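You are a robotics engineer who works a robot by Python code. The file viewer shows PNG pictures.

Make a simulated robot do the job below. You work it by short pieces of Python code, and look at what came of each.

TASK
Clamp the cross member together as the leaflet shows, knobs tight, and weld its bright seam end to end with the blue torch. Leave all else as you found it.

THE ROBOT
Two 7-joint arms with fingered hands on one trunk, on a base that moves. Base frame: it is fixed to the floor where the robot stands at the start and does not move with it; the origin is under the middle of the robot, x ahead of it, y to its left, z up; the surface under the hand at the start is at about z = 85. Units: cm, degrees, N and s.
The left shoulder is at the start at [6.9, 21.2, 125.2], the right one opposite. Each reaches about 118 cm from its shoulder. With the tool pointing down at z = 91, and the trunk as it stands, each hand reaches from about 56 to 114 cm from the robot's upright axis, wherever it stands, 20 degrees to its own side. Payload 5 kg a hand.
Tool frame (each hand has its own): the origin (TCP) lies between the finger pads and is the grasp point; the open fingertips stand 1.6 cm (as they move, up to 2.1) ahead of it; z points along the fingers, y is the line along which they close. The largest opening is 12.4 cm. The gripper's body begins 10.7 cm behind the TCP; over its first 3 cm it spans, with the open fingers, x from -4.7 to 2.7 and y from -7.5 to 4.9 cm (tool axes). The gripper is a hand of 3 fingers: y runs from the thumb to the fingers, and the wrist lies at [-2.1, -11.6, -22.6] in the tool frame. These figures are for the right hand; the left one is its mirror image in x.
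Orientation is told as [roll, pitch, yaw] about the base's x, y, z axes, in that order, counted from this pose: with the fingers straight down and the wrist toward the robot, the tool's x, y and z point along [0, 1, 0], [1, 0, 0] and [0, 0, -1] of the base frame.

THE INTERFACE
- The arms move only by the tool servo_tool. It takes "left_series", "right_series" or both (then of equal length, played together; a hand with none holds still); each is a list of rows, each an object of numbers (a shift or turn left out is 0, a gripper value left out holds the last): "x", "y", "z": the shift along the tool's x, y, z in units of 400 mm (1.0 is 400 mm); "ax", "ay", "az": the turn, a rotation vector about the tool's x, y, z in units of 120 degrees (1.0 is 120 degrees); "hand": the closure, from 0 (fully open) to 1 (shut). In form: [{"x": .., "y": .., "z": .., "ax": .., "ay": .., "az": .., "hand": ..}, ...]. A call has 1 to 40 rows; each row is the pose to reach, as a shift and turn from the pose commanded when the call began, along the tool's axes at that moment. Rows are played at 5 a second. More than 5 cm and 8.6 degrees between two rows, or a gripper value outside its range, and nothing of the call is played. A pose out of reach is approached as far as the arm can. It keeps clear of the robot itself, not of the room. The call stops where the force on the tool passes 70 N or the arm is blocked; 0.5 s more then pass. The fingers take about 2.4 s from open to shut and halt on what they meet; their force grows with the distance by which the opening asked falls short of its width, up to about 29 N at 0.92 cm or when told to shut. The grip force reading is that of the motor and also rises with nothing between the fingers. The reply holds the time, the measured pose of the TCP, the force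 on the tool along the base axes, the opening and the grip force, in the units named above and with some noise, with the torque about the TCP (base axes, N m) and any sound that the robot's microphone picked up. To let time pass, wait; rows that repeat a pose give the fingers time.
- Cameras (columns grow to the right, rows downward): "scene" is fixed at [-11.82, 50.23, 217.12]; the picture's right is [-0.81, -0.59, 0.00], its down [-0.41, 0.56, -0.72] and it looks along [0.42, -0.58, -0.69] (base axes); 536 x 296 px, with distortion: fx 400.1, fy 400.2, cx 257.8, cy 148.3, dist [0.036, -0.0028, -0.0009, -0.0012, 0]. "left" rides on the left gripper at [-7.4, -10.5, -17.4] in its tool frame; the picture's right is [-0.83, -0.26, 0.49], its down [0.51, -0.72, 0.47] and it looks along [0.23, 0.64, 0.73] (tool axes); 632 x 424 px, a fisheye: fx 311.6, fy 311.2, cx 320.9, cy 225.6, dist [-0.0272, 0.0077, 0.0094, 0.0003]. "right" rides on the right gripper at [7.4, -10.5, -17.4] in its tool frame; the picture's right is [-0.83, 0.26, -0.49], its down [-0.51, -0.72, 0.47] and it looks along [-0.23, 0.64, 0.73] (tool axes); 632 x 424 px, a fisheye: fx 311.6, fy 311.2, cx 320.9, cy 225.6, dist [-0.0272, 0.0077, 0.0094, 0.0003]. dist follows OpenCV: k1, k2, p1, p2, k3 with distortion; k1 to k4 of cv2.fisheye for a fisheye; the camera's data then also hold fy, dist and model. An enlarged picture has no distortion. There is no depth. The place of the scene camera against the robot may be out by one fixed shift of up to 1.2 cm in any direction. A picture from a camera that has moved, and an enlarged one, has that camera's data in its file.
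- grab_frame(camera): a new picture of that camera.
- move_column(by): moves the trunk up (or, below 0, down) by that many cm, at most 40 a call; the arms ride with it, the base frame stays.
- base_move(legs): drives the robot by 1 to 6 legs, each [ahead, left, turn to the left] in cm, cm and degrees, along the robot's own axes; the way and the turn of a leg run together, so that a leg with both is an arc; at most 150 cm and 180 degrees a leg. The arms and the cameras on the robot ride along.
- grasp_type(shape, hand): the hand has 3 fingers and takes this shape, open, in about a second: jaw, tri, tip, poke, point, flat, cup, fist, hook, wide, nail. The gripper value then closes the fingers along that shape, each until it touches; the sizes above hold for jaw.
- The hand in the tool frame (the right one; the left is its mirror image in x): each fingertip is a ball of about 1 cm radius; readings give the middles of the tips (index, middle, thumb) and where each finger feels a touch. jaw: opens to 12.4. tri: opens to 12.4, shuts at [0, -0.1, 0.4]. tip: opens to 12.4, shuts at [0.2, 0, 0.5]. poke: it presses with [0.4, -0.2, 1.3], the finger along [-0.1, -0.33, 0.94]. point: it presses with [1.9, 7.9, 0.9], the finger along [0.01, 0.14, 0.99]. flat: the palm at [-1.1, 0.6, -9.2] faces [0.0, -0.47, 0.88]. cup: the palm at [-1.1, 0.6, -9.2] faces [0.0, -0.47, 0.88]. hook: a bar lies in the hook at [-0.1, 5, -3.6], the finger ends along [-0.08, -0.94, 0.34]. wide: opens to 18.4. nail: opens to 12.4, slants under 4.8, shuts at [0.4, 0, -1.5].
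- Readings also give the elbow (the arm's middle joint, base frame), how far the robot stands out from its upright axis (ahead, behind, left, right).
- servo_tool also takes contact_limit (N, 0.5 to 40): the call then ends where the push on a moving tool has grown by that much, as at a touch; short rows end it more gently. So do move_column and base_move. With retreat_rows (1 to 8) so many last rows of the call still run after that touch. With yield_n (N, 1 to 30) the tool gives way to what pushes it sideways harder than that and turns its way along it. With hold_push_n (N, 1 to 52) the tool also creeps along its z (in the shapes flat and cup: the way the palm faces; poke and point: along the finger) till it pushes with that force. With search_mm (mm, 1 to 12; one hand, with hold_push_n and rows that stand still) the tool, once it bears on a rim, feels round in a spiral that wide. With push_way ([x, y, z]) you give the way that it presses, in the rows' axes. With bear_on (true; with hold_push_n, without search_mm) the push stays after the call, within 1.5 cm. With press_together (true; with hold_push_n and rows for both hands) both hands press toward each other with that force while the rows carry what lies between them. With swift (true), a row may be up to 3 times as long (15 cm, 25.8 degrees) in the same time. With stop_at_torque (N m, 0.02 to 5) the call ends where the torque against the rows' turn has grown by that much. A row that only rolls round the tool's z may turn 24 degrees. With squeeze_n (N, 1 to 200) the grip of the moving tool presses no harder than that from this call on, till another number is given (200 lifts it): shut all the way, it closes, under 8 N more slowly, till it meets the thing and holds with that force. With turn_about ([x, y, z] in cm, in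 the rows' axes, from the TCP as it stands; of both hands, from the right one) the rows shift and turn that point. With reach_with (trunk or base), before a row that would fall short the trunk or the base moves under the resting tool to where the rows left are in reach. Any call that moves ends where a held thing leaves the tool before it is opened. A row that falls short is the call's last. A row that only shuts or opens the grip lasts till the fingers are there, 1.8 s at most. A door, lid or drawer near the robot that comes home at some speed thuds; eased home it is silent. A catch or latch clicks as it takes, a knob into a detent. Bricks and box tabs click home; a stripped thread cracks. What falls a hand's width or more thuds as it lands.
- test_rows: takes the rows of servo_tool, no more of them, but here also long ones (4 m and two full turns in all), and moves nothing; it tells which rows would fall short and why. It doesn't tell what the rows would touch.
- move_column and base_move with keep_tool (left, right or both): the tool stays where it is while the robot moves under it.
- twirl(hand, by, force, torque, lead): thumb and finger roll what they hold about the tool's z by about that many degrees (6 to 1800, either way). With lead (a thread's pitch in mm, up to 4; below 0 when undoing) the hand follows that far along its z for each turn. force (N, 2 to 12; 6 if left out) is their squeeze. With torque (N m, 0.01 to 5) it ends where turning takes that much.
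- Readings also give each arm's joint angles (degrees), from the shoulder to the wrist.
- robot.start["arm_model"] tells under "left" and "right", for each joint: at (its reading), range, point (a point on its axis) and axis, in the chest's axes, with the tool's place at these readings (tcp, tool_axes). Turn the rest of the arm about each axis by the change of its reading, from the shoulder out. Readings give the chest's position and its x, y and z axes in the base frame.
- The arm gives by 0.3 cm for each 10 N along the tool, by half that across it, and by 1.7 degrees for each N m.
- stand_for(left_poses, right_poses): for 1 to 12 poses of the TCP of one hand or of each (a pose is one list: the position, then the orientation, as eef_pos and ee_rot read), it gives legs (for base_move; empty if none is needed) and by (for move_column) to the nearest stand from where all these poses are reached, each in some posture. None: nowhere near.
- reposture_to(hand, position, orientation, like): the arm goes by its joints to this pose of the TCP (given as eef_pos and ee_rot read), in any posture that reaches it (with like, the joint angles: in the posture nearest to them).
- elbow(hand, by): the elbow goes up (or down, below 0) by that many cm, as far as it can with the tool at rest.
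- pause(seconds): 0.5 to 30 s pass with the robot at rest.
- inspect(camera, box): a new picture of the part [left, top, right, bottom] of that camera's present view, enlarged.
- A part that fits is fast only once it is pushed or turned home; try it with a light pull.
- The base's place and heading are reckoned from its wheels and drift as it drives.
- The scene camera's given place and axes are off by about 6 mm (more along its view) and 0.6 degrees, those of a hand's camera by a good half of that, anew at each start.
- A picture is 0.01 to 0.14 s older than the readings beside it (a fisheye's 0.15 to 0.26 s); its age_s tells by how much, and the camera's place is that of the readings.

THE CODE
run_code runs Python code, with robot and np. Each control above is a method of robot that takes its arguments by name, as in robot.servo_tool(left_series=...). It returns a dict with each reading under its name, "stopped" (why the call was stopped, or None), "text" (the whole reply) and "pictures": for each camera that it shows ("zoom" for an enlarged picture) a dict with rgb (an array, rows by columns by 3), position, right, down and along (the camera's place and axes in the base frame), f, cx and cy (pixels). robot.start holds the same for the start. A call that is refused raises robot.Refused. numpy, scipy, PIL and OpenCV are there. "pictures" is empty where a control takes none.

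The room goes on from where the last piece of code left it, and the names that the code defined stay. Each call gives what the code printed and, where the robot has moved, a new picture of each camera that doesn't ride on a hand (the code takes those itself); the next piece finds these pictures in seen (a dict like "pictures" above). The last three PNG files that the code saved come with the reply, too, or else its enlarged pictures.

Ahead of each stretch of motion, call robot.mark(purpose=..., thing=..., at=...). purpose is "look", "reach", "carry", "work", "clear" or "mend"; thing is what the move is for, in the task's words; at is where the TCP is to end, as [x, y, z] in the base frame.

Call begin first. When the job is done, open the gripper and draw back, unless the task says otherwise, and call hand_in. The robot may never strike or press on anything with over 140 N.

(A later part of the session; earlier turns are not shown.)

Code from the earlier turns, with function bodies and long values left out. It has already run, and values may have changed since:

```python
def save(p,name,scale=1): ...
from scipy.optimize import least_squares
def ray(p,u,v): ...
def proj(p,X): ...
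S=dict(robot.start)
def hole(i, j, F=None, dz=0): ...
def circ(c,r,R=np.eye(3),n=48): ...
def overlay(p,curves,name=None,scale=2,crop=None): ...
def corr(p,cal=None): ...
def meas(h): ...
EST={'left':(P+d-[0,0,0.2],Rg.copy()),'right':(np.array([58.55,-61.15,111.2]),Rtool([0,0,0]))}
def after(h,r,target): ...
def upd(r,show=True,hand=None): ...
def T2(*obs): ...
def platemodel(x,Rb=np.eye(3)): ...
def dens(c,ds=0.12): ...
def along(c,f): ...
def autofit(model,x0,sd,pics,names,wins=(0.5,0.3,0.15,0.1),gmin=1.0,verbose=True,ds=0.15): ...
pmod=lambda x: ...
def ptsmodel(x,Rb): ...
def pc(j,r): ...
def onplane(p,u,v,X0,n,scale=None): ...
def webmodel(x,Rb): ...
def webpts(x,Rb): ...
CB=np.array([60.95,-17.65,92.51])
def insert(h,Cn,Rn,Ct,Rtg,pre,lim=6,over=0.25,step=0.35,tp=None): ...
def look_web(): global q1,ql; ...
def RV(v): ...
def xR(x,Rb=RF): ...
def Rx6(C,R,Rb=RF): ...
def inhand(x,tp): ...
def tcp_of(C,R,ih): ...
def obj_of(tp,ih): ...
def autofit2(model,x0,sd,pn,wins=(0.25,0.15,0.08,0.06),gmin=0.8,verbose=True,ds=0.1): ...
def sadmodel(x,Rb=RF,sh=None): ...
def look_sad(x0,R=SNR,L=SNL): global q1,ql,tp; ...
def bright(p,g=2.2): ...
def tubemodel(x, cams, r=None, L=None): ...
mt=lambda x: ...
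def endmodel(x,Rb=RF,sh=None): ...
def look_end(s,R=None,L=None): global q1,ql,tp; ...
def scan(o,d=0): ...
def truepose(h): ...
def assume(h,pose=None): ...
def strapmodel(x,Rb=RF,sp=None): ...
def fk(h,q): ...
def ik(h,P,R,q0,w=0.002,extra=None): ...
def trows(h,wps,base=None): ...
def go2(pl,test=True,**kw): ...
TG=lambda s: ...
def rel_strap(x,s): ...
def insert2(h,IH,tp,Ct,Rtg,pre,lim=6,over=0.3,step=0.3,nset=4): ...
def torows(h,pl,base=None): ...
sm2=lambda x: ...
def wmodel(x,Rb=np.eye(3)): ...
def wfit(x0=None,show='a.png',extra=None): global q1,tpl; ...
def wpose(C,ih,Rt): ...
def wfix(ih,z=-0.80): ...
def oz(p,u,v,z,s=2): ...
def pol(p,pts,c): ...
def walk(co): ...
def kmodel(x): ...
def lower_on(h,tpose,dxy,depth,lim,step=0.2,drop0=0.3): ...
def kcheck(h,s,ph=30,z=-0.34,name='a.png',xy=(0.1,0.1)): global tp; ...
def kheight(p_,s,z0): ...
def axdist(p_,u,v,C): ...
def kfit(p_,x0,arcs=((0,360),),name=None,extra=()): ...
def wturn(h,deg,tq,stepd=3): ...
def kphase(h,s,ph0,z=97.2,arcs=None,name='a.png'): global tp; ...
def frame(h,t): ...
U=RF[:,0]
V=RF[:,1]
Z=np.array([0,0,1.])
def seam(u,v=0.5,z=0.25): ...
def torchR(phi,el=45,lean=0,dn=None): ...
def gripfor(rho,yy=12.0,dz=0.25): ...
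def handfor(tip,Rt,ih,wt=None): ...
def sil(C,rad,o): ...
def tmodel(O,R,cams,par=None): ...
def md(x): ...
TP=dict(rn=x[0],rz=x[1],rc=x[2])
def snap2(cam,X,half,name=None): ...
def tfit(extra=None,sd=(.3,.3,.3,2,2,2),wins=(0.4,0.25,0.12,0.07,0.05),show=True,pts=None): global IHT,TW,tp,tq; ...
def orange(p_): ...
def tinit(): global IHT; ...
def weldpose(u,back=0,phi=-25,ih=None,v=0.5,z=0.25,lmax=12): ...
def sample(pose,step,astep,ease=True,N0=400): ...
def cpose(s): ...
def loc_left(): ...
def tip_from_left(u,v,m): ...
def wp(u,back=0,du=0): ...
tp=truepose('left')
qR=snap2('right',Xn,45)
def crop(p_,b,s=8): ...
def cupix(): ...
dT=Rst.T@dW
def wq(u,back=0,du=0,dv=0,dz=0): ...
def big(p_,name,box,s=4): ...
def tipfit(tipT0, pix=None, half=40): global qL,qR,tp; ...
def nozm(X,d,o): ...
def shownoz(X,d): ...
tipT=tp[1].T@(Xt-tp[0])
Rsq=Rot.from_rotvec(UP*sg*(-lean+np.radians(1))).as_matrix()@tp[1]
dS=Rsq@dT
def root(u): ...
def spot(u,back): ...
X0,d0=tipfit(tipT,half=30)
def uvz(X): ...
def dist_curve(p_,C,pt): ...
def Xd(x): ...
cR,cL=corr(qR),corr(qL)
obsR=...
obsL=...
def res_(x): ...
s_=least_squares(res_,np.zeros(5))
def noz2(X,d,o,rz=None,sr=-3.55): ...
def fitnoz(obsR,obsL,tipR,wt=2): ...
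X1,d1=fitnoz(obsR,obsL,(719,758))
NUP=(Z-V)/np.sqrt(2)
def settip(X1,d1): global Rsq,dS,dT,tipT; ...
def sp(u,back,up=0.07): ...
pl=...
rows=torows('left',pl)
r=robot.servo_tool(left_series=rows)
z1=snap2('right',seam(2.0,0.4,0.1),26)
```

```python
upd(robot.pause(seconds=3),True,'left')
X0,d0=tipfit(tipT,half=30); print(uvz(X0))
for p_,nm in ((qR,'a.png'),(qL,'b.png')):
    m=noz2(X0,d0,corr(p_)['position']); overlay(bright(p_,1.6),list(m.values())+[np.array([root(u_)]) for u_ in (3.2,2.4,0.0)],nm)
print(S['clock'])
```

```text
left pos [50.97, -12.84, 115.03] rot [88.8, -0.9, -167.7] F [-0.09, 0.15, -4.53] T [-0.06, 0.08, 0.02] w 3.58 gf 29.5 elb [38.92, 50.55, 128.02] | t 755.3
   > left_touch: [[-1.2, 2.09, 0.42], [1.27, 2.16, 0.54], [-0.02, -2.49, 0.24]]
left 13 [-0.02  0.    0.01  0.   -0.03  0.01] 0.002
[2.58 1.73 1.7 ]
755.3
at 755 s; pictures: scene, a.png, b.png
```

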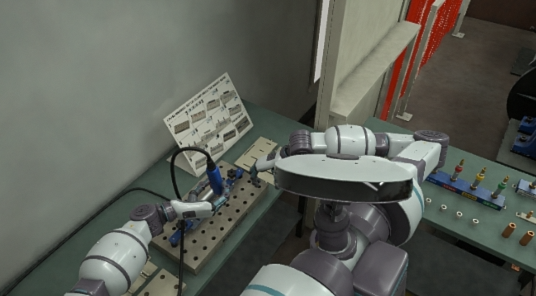

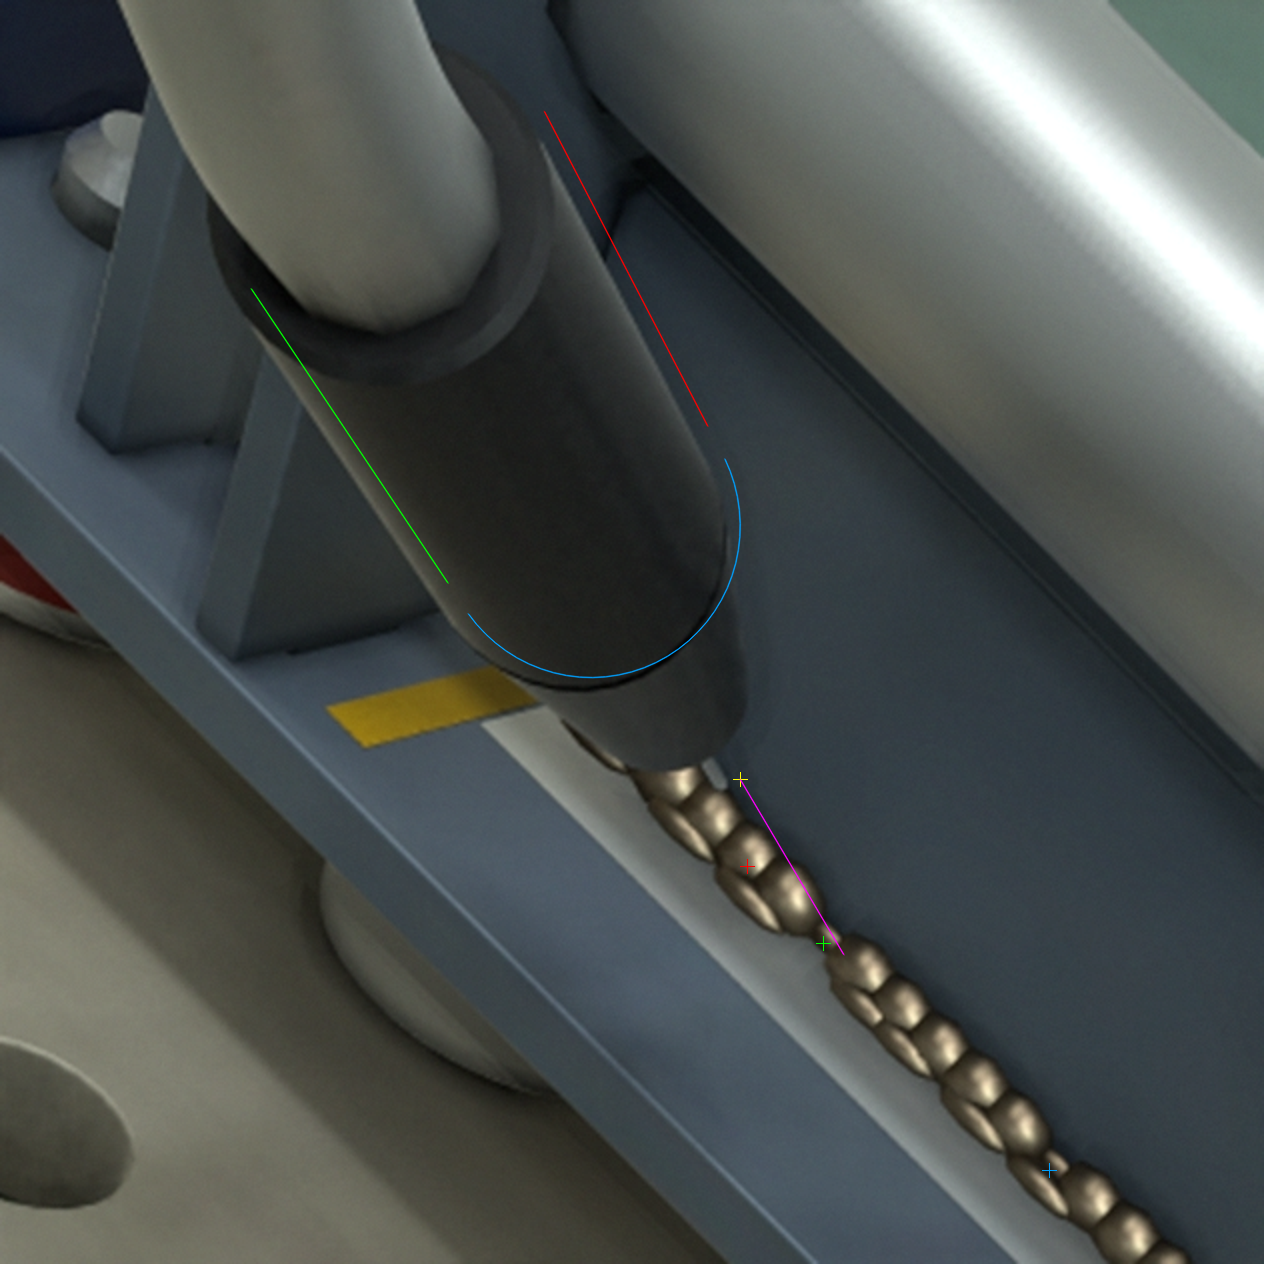

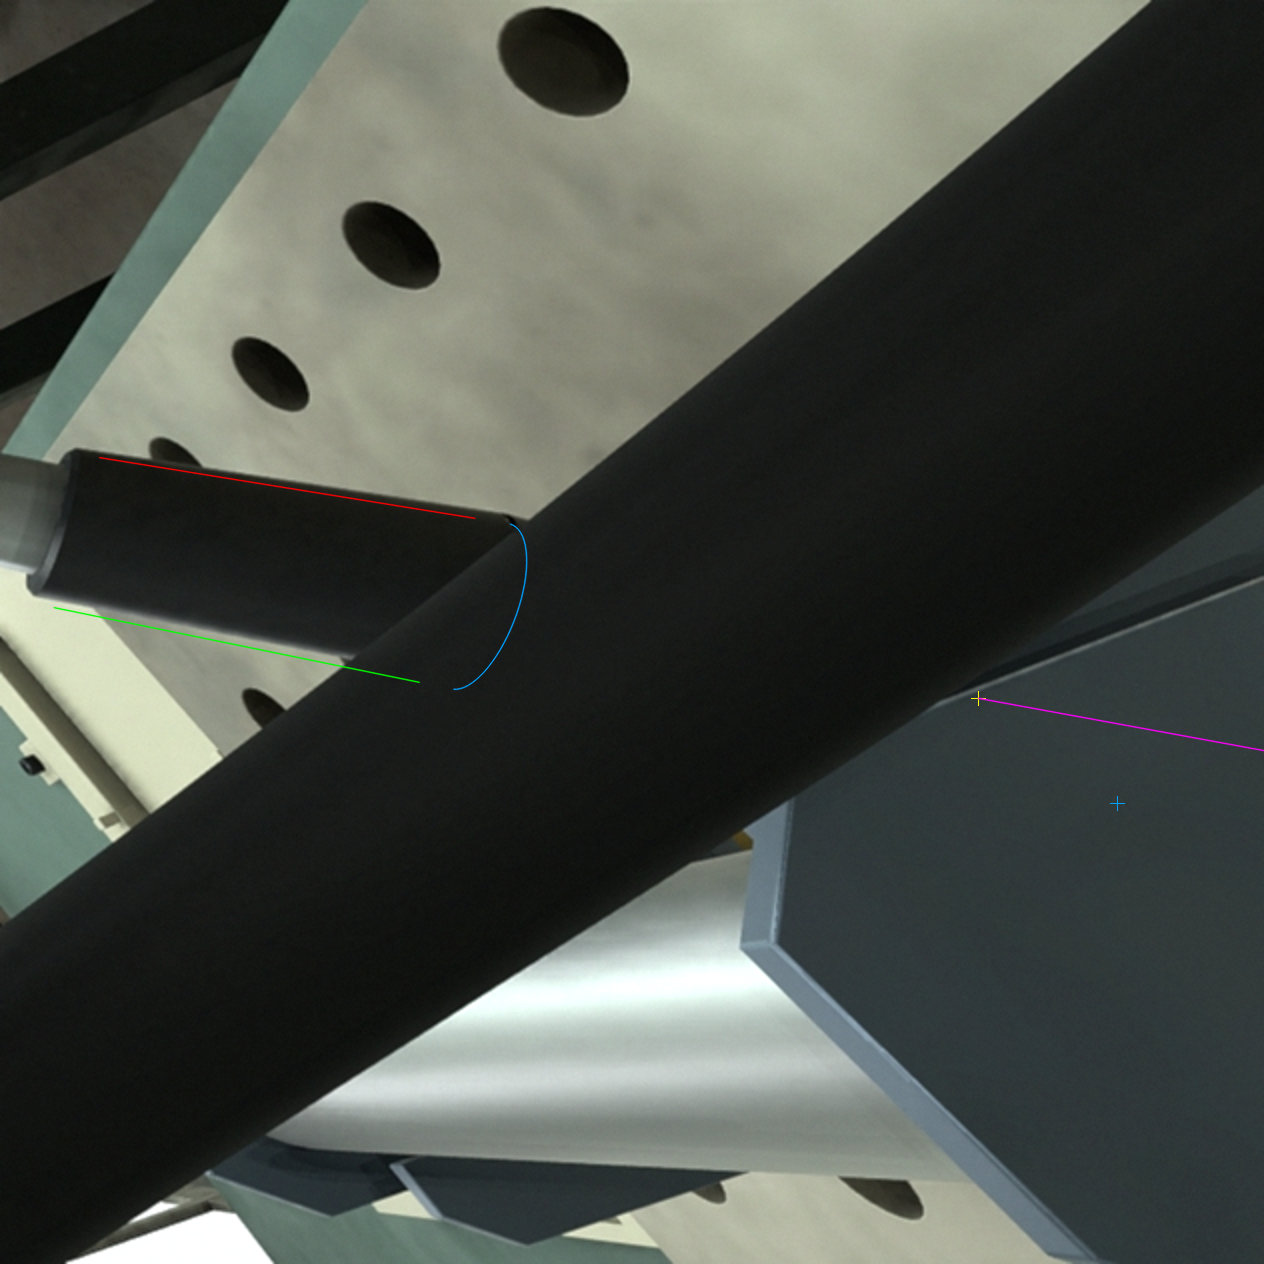

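```python
obsR={'ring':[(530,681),(580,689),(640,677),(700,626),(724,560)],'nozA':[(545,148),(630,310),(712,470)],'nozB':[(258,335),(350,470),(450,620)]}
obsL={'ring':[(513,526)],'nozA':[(90,451),(300,483),(495,512)],'nozB':[(60,600),(200,628),(345,658)]}
X1,d1=fitnoz(obsR,obsL,(721,785))
print('commanded',uvz(EST['left'][0]+EST['left'][1]@tipT))
o_,dr=ray(corr(qR),(721+.5)/2-.5,(785+.5)/2-.5); Xc=EST['left'][0]+EST['left'][1]@tipT; print('commanded onto the right ray',uvz(o_+dr*((Xc-o_)@dr)))
```

```text
[-0.14  0.02 -0.04 -0.83  0.12  0.    0.  ] [ 0.8  0.7 -0.9 -0.6  1.   0.3 -1.3 -1.2  1.7  0.  -0.  -0.3  1.7  1.5  0.5 -1.5 -1.1  0.3  0.6 -0.3 -1.7  0.2  0.1  0.1]
tip [2.61 1.87 1.66] dir [ 0.01 -0.7  -0.71] model [2.58 1.73 1.7 ]
commanded [2.42 1.92 1.8 ]
commanded onto the right ray [2.53 2.01 1.77]
at 755 s; pictures: a.png, b.png
```

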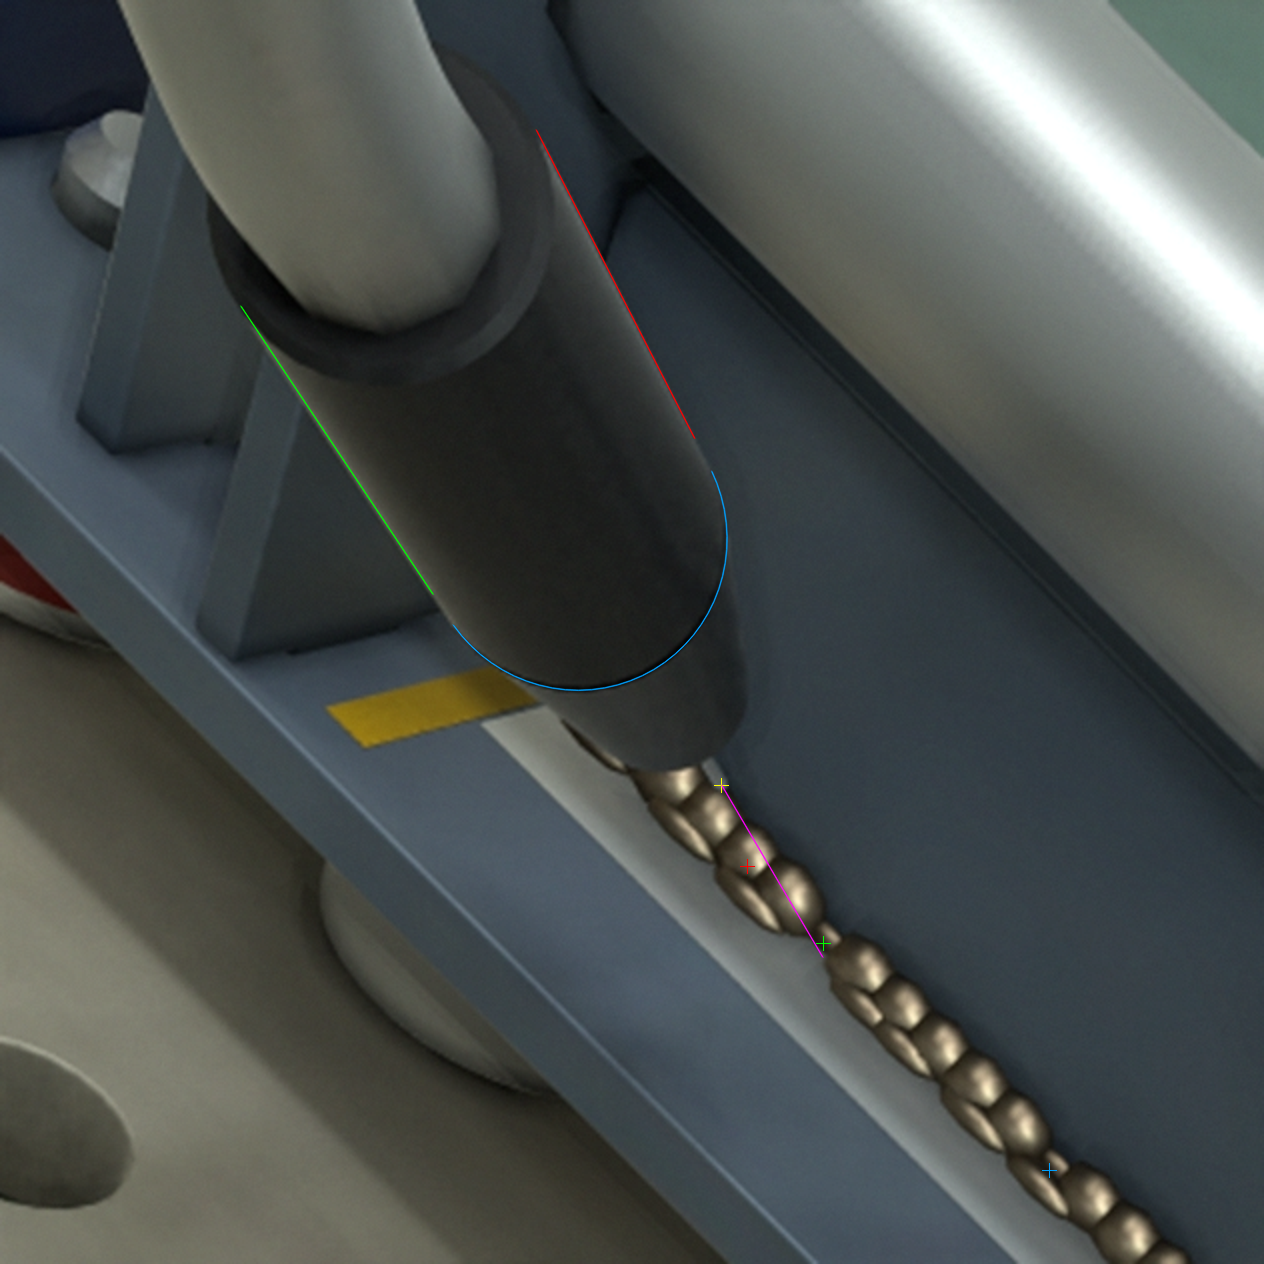

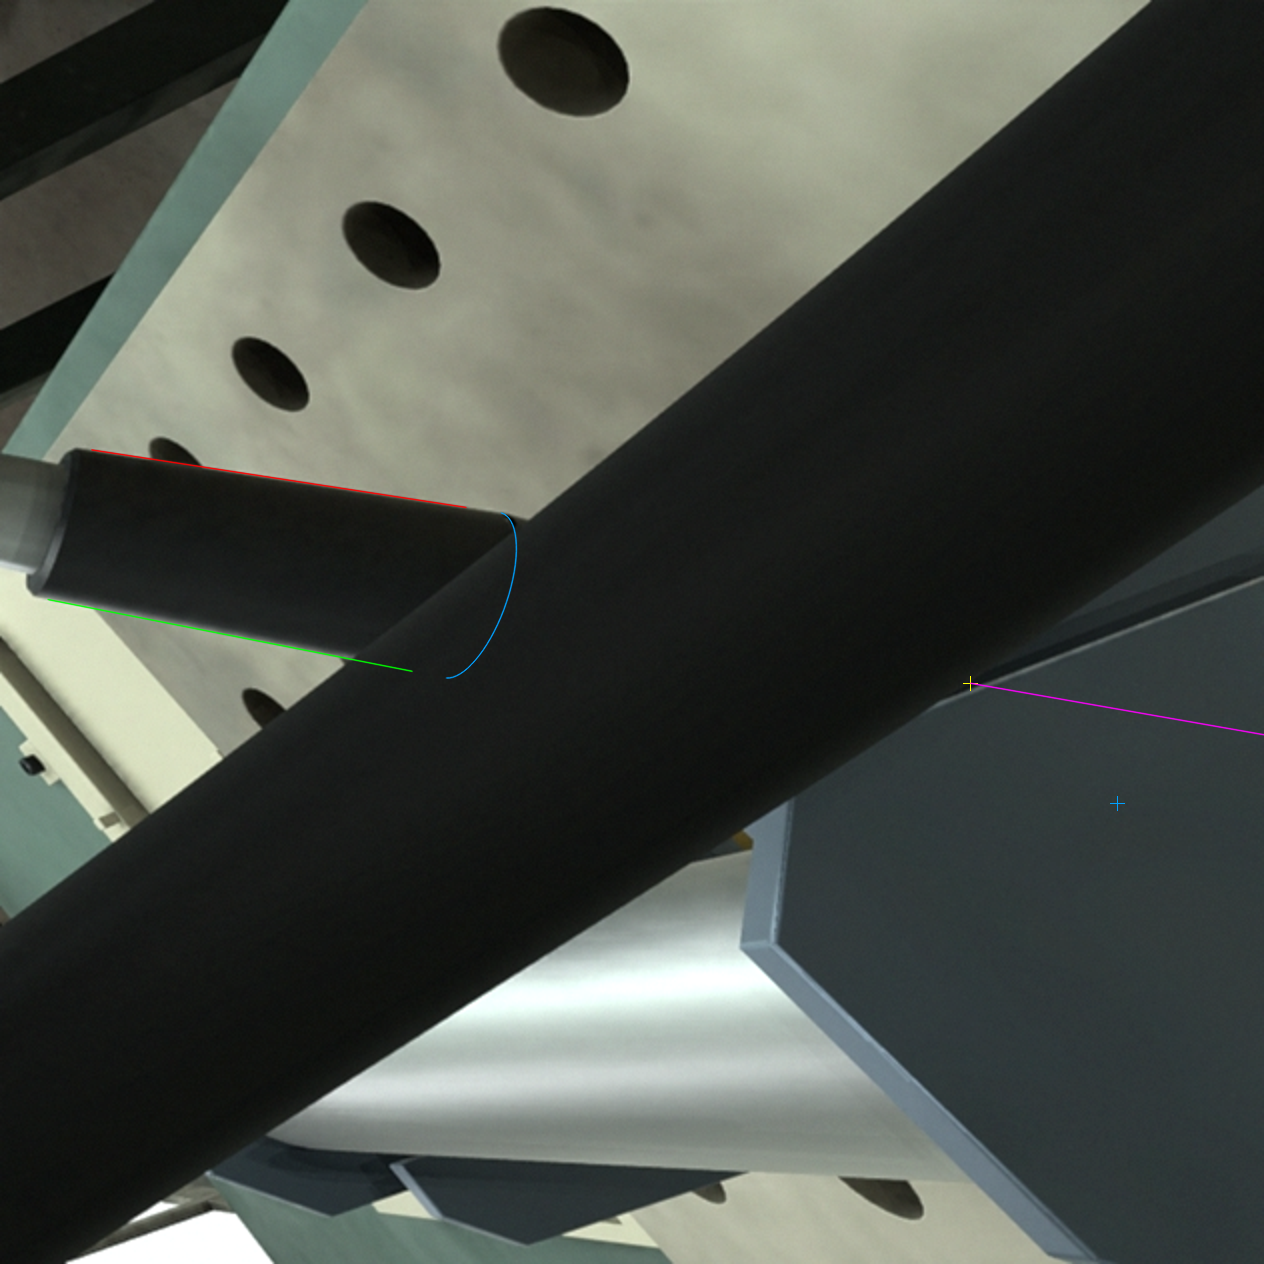

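```python
settip(X1,d1); print(tipT)
pl=[sp(2.42,1.95),sp(2.4,1.2),sp(2.4,0.5),sp(2.4,0.3),sp(2.4,0.3),sp(2.4,1.15),sp(2.3,2.1),sp(1.6,2.55),sp(0.7,2.6),sp(0.15,2.55),sp(0.0,2.5)]
rows=torows('left',pl); print(robot.test_rows(left_series=rows)['text'])
robot.mark(purpose='mend',thing='second thin bead of the bright seam, with the blue torch',at=list(map(float,pl[-1][0])))
r=robot.servo_tool(left_series=rows); upd(r,True,'left'); after('left',r,pl[-1][:2])
z1=snap2('right',seam(1.2,0.4,0.1),26); save(bright(z1,1.4),'c.png',2)
upd(robot.pause(seconds=2.5),False)
X0,d0=tipfit(tipT,half=30); print(uvz(X0))
for p_,nm in ((qR,'a.png'),(qL,'b.png')):
    m=noz2(X0,d0,corr(p_)['position']); overlay(bright(p_,1.6),list(m.values())+[np.array([root(u_)]) for u_ in (3.2,2.4,0.0)],nm)
```

```text
[-20.68  -7.5    4.51]
every row is in reach
left fingertips at the last pose, as now bent (base frame): [[48.3, -16.6, 114.1], [48.3, -16.6, 116.6], [54.1, -15.1, 115.2]]
left pos [51.01, -15.44, 115.22] rot [88.8, -0.9, -167.8] F [0.2, -0.4, -4.4] T [-0.07, 0.08, 0.01] w 3.58 gf 29.3 elb [40.14, 48.42, 127.58] | t 757.7
   > left_touch: [[-1.17, 2.07, 0.41], [1.35, 2.16, 0.48], [0.02, -2.47, 0.28]]
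few 1
[-0.02  1.95  1.84]
at 760 s; pictures: scene, c.png, a.png, b.png
```

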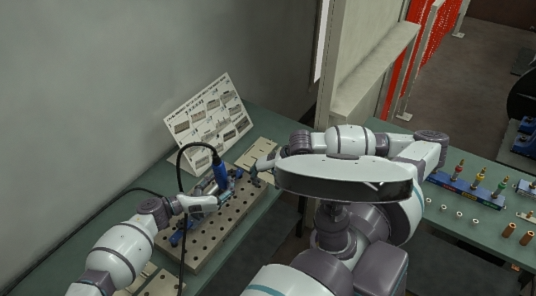

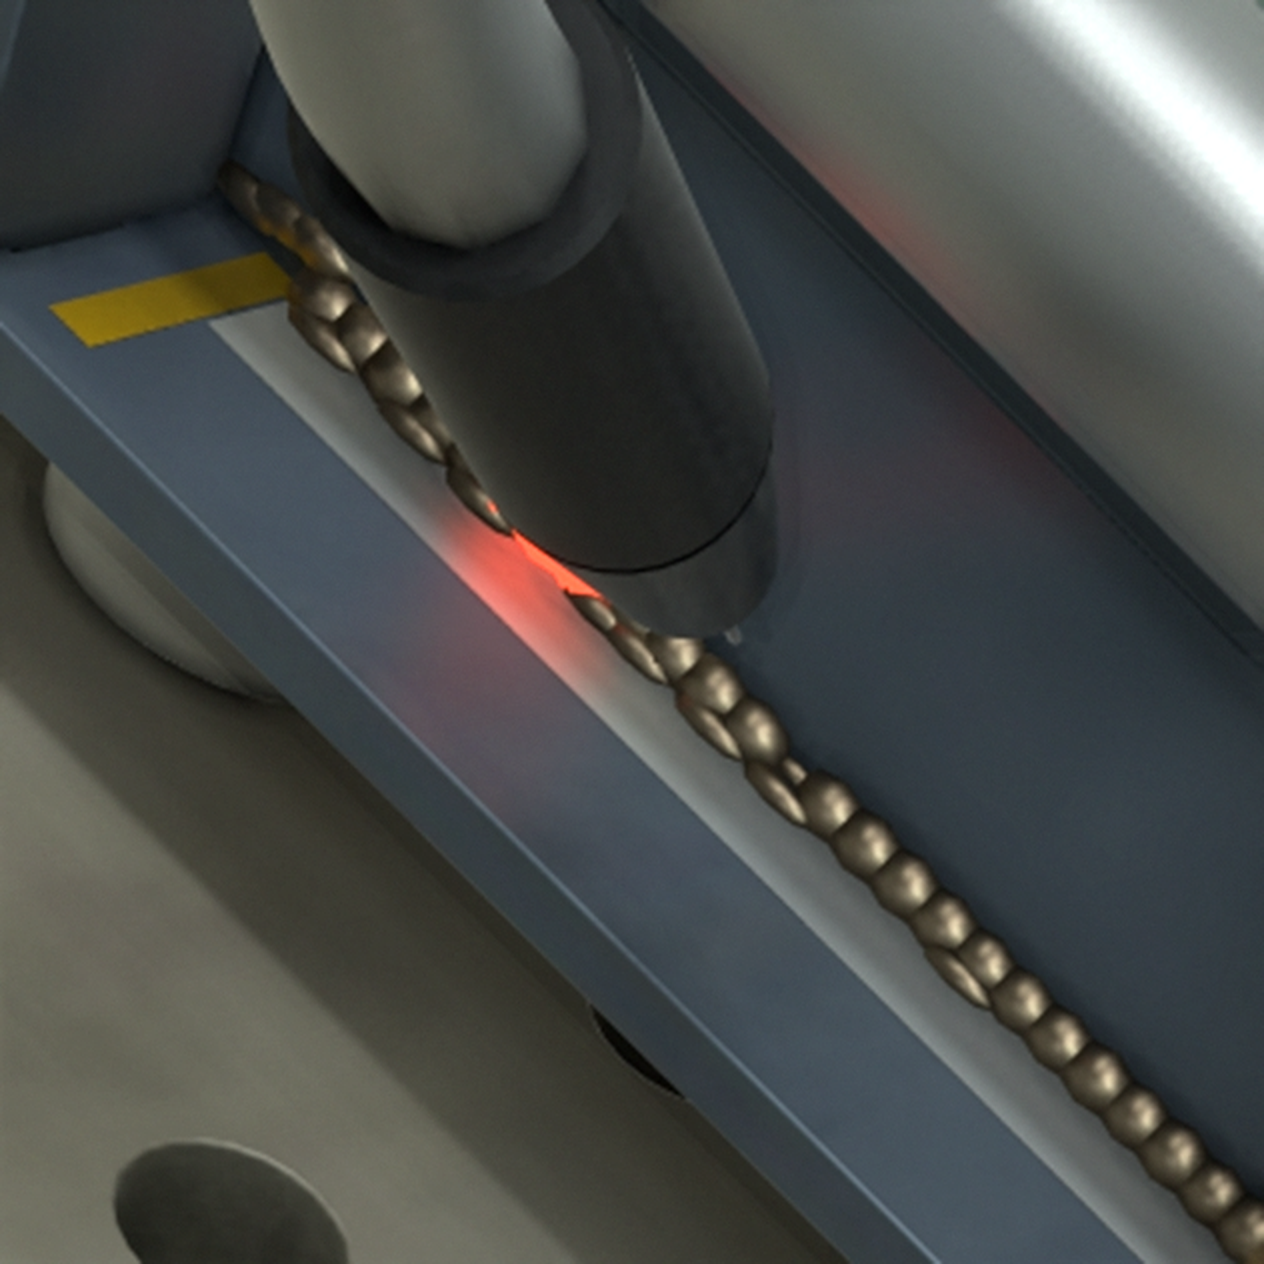

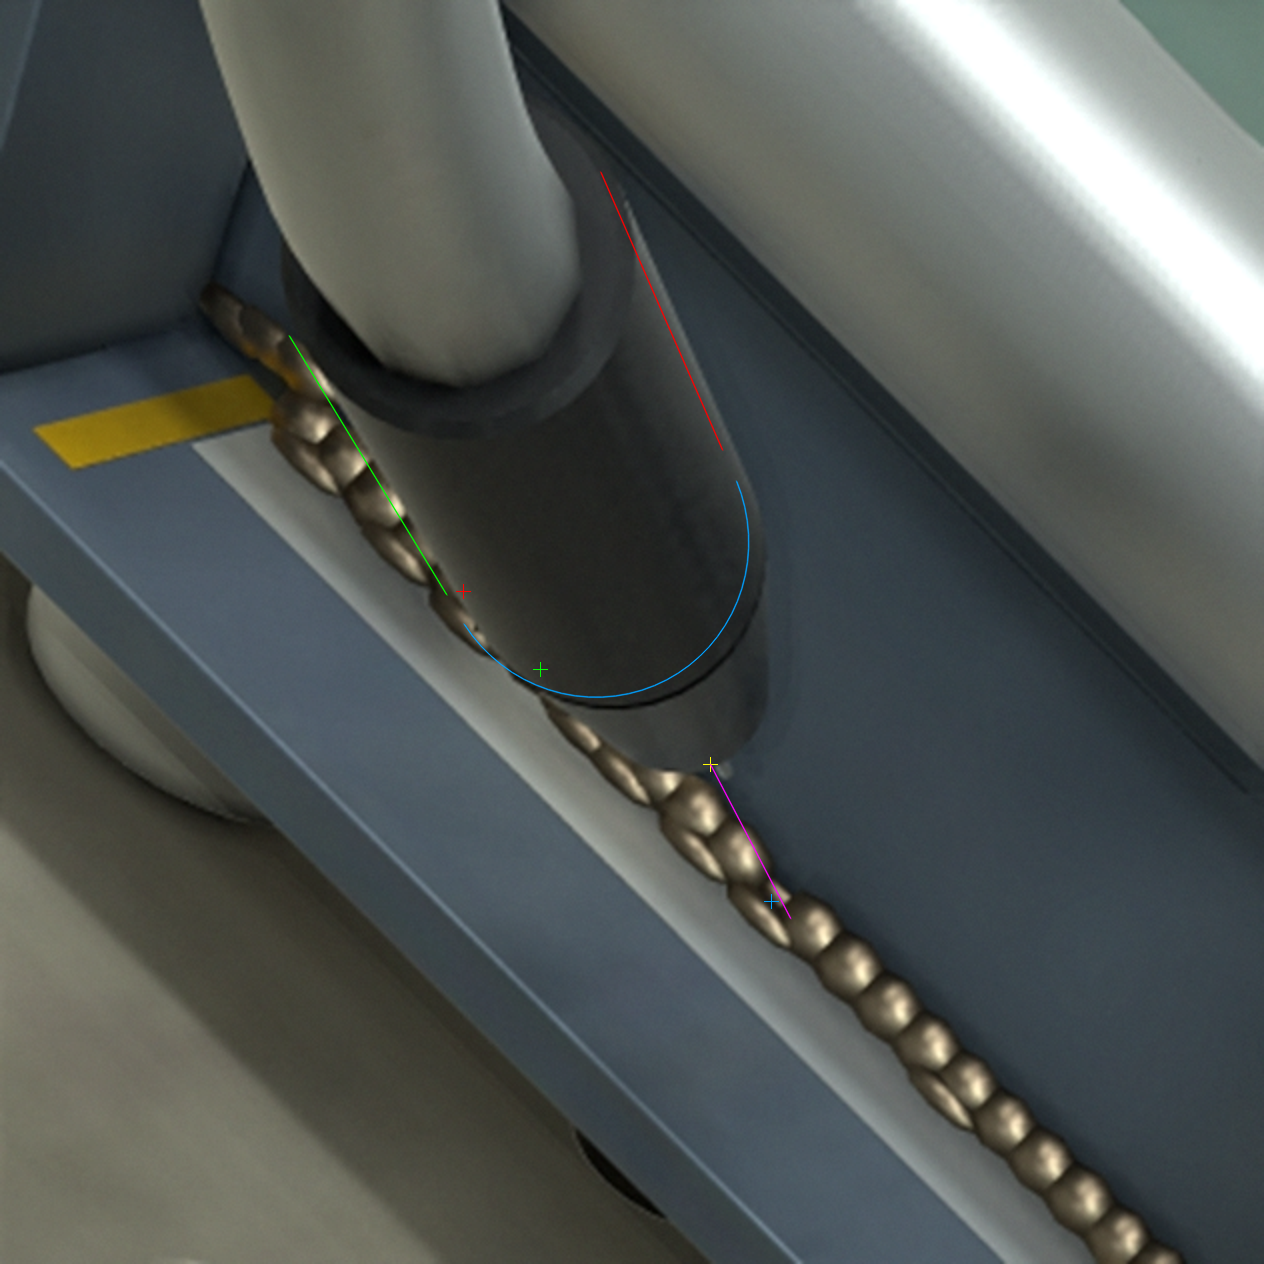

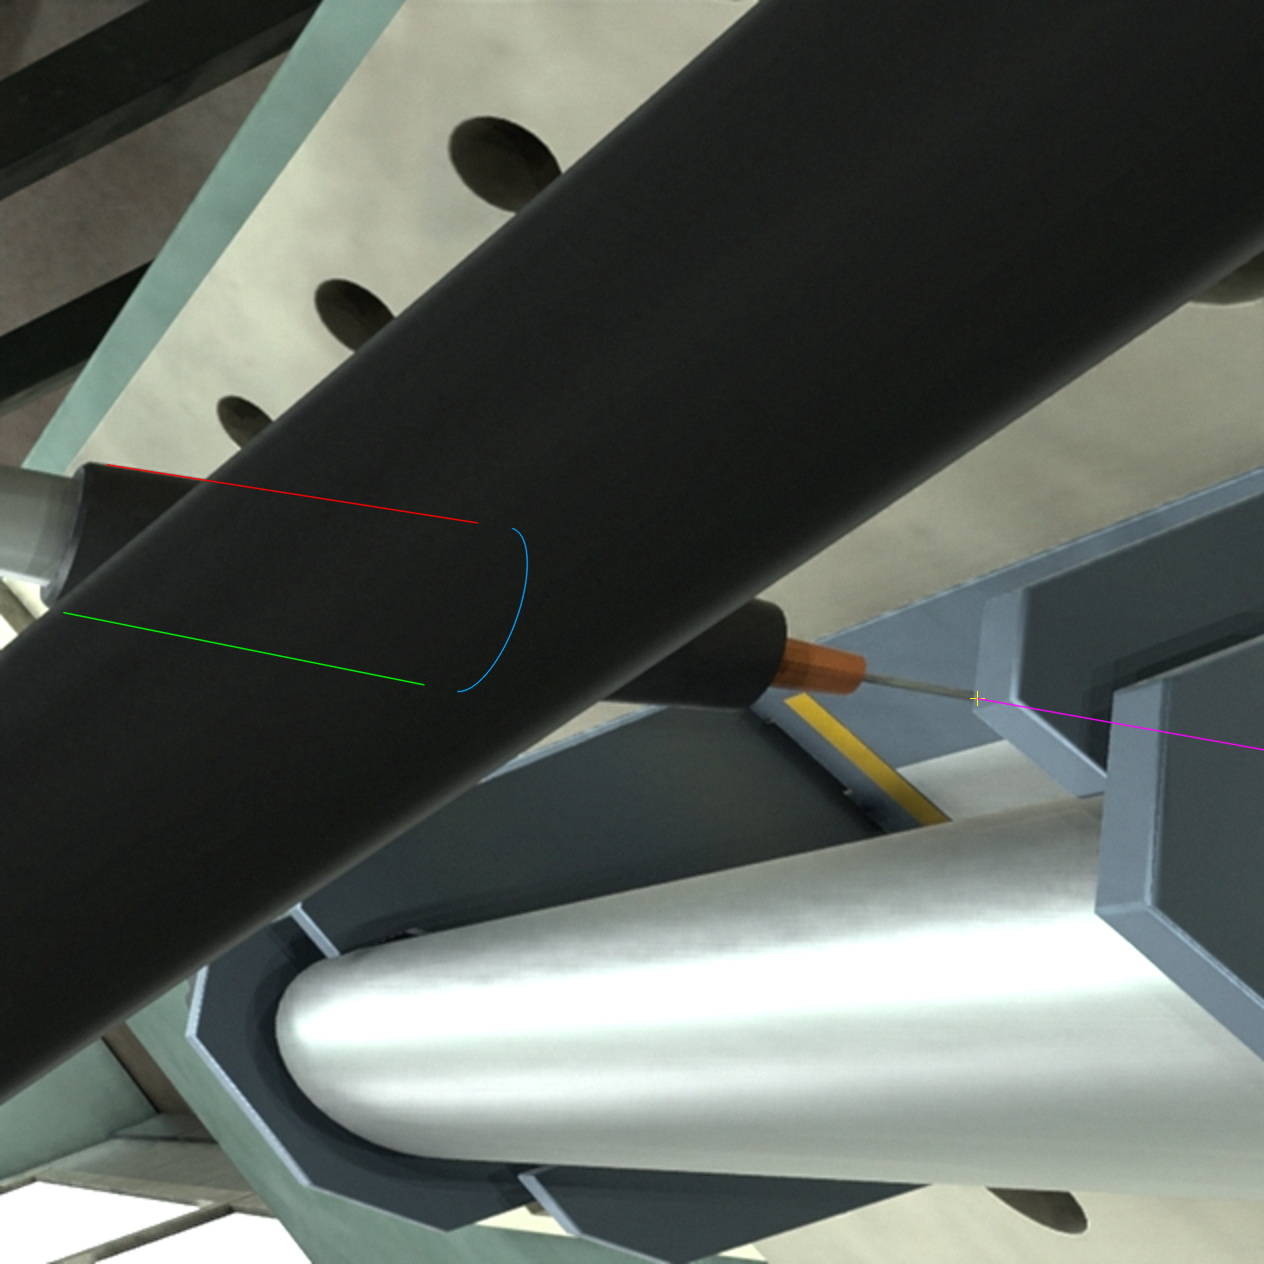

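```python
o_,dr=ray(corr(qR),(726+.5)/2-.5,(777+.5)/2-.5)
Pm,Rm=meas('left'); Xm=Pm+Rm@tipT
print('commanded',uvz(X0),'from readings',uvz(Xm))
for X_ in (X0,Xm): print('onto right ray',uvz(o_+dr*((X_-o_)@dr)))
Xt,e=T2((qR,726,777),(qL,975,696)); print('tri',uvz(Xt),e)
# check the left camera's place against the parts' corners
overlay(bright(qL,1.3),[np.array([seam(-5.05,0.25,0),seam(-5.05,1.3,0)]),np.array([seam(-5.9,0.25,0),seam(-5.9,2.78,0)])]+[circ(hole(i,j),0.8,np.eye(3)) for i in (-2,-1) for j in range(-5,3)],'a.png')
```

```text
commanded [-0.02  1.95  1.84] from readings [-0.2   2.04  1.83]
onto right ray [-0.14  1.9   1.82]
onto right ray [-0.19  2.    1.89]
tri [-0.13  1.93  1.8 ] 0.04
at 760 s; pictures: a.png
```

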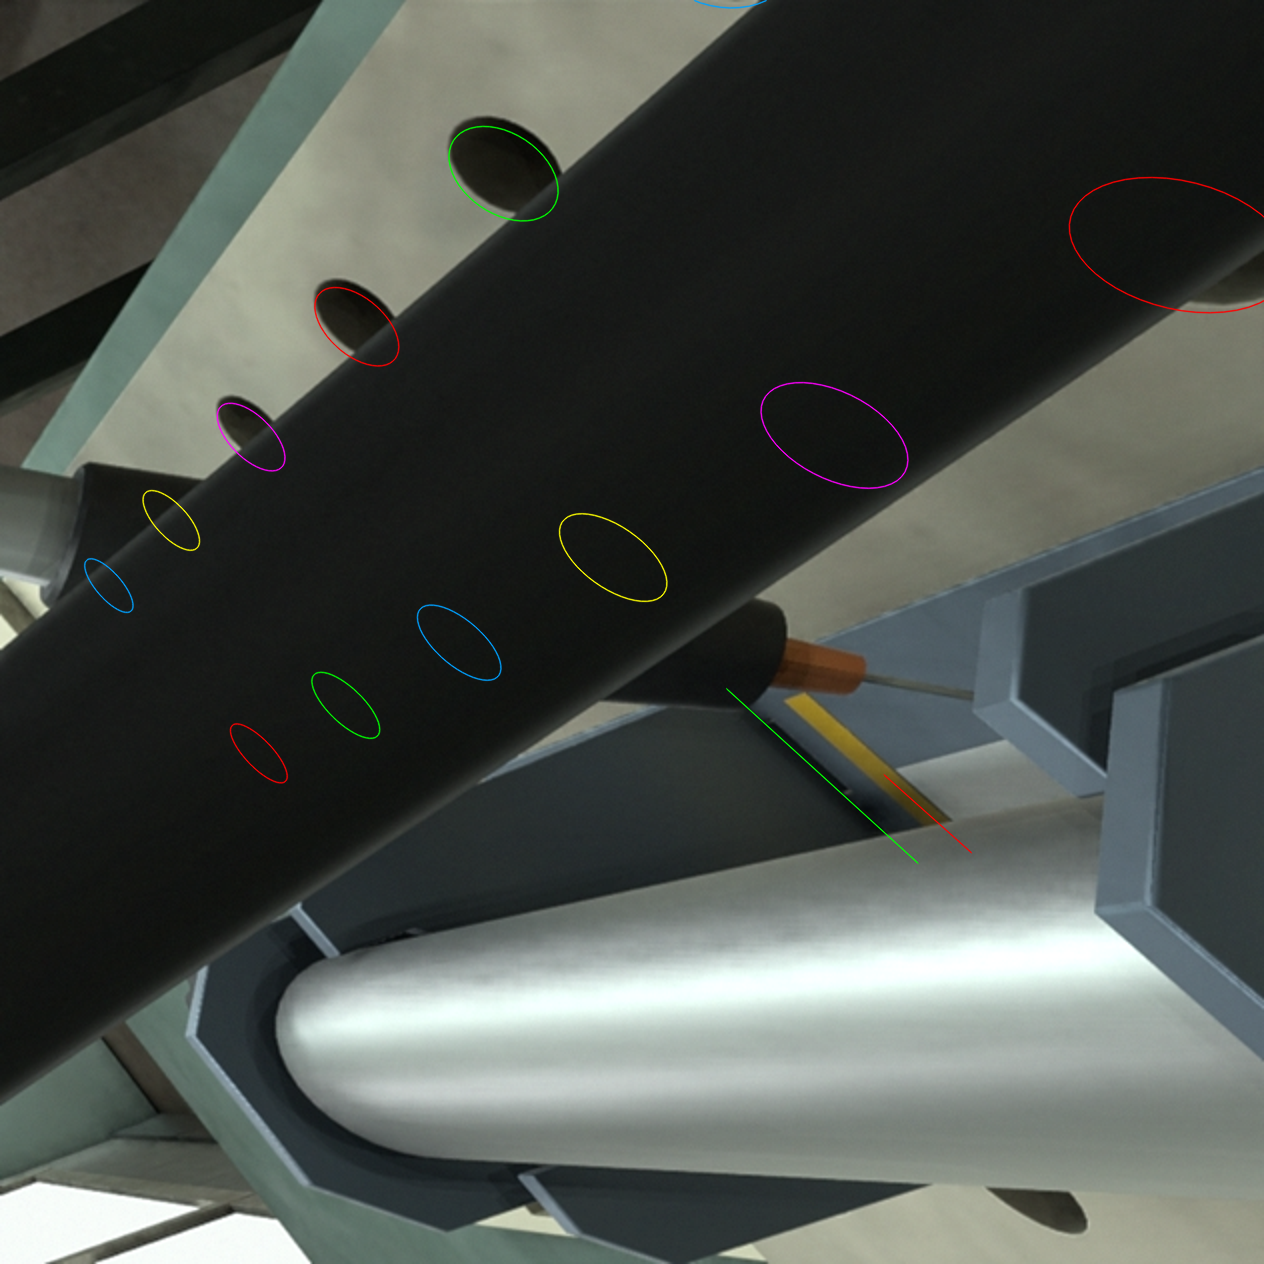

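```python
X1=seam(-0.16,1.94,1.85); settip(X1,d0); print(tipT)
pl=[sp(-0.08,2.1),sp(-0.03,1.25),sp(-0.02,0.5),sp(-0.02,0.3),sp(-0.02,0.3),sp(-0.02,1.15),sp(0.05,2.3),sp(0.6,3.6),sp(1.6,4.8),sp(2.6,5.6),sp(3.2,5.9),sp(3.3,6.0)]
rows=torows('left',pl); print(robot.test_rows(left_series=rows)['text'])
robot.mark(purpose='mend',thing='third thin bead of the bright seam, with the blue torch',at=list(map(float,pl[-1][0])))
r=robot.servo_tool(left_series=rows); upd(r,True,'left'); after('left',r,pl[-1][:2])
z1=snap2('right',seam(0,0.4,0.1),45); save(bright(z1,1.4),'a.png',2)
```

```text
[-20.66  -7.48   4.64]
every row is in reach
left fingertips at the last pose, as now bent (base frame): [[45.8, -13.2, 116.6], [45.8, -13.3, 119.1], [51.6, -11.8, 117.7]]
left pos [48.36, -12.15, 117.87] rot [88.9, -0.9, -167.7] F [-0.6, 0.6, -5.0] T [-0.07, 0.05, -0.01] w 3.58 gf 29.2 elb [37.84, 51.94, 129.72] | t 762.9
   > left_touch: [[-1.22, 2.07, 0.51], [1.3, 2.08, 0.49], [-0.03, -2.45, 0.36]]
at 763 s; pictures: scene, a.png
```

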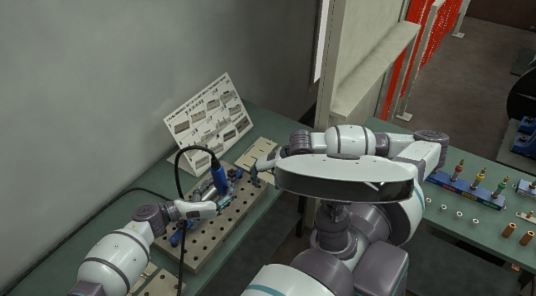

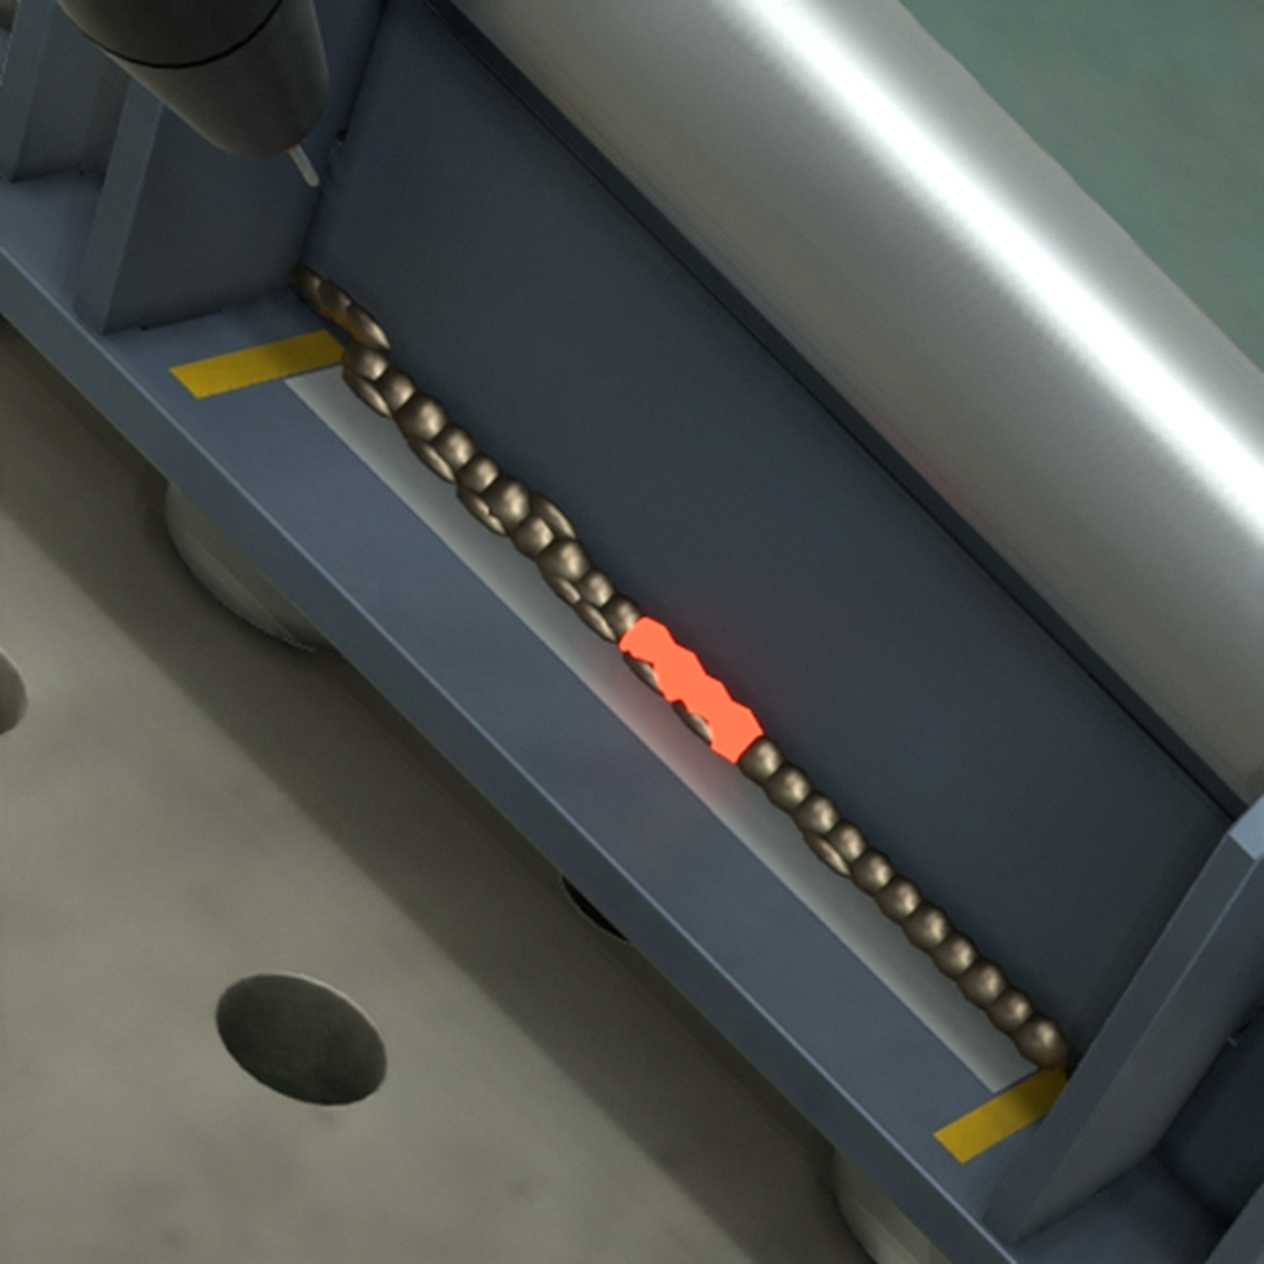

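```python
upd(robot.pause(seconds=2.5),False)
for u_,nm in ((3.4,'a.png'),(0,'b.png'),(-3.4,'c.png')):
    z1=snap2('right',seam(u_,0.4,0.1),20); save(bright(z1,1.5),nm,2)
```

```text
at 766 s; pictures: scene, a.png, b.png, c.png
```

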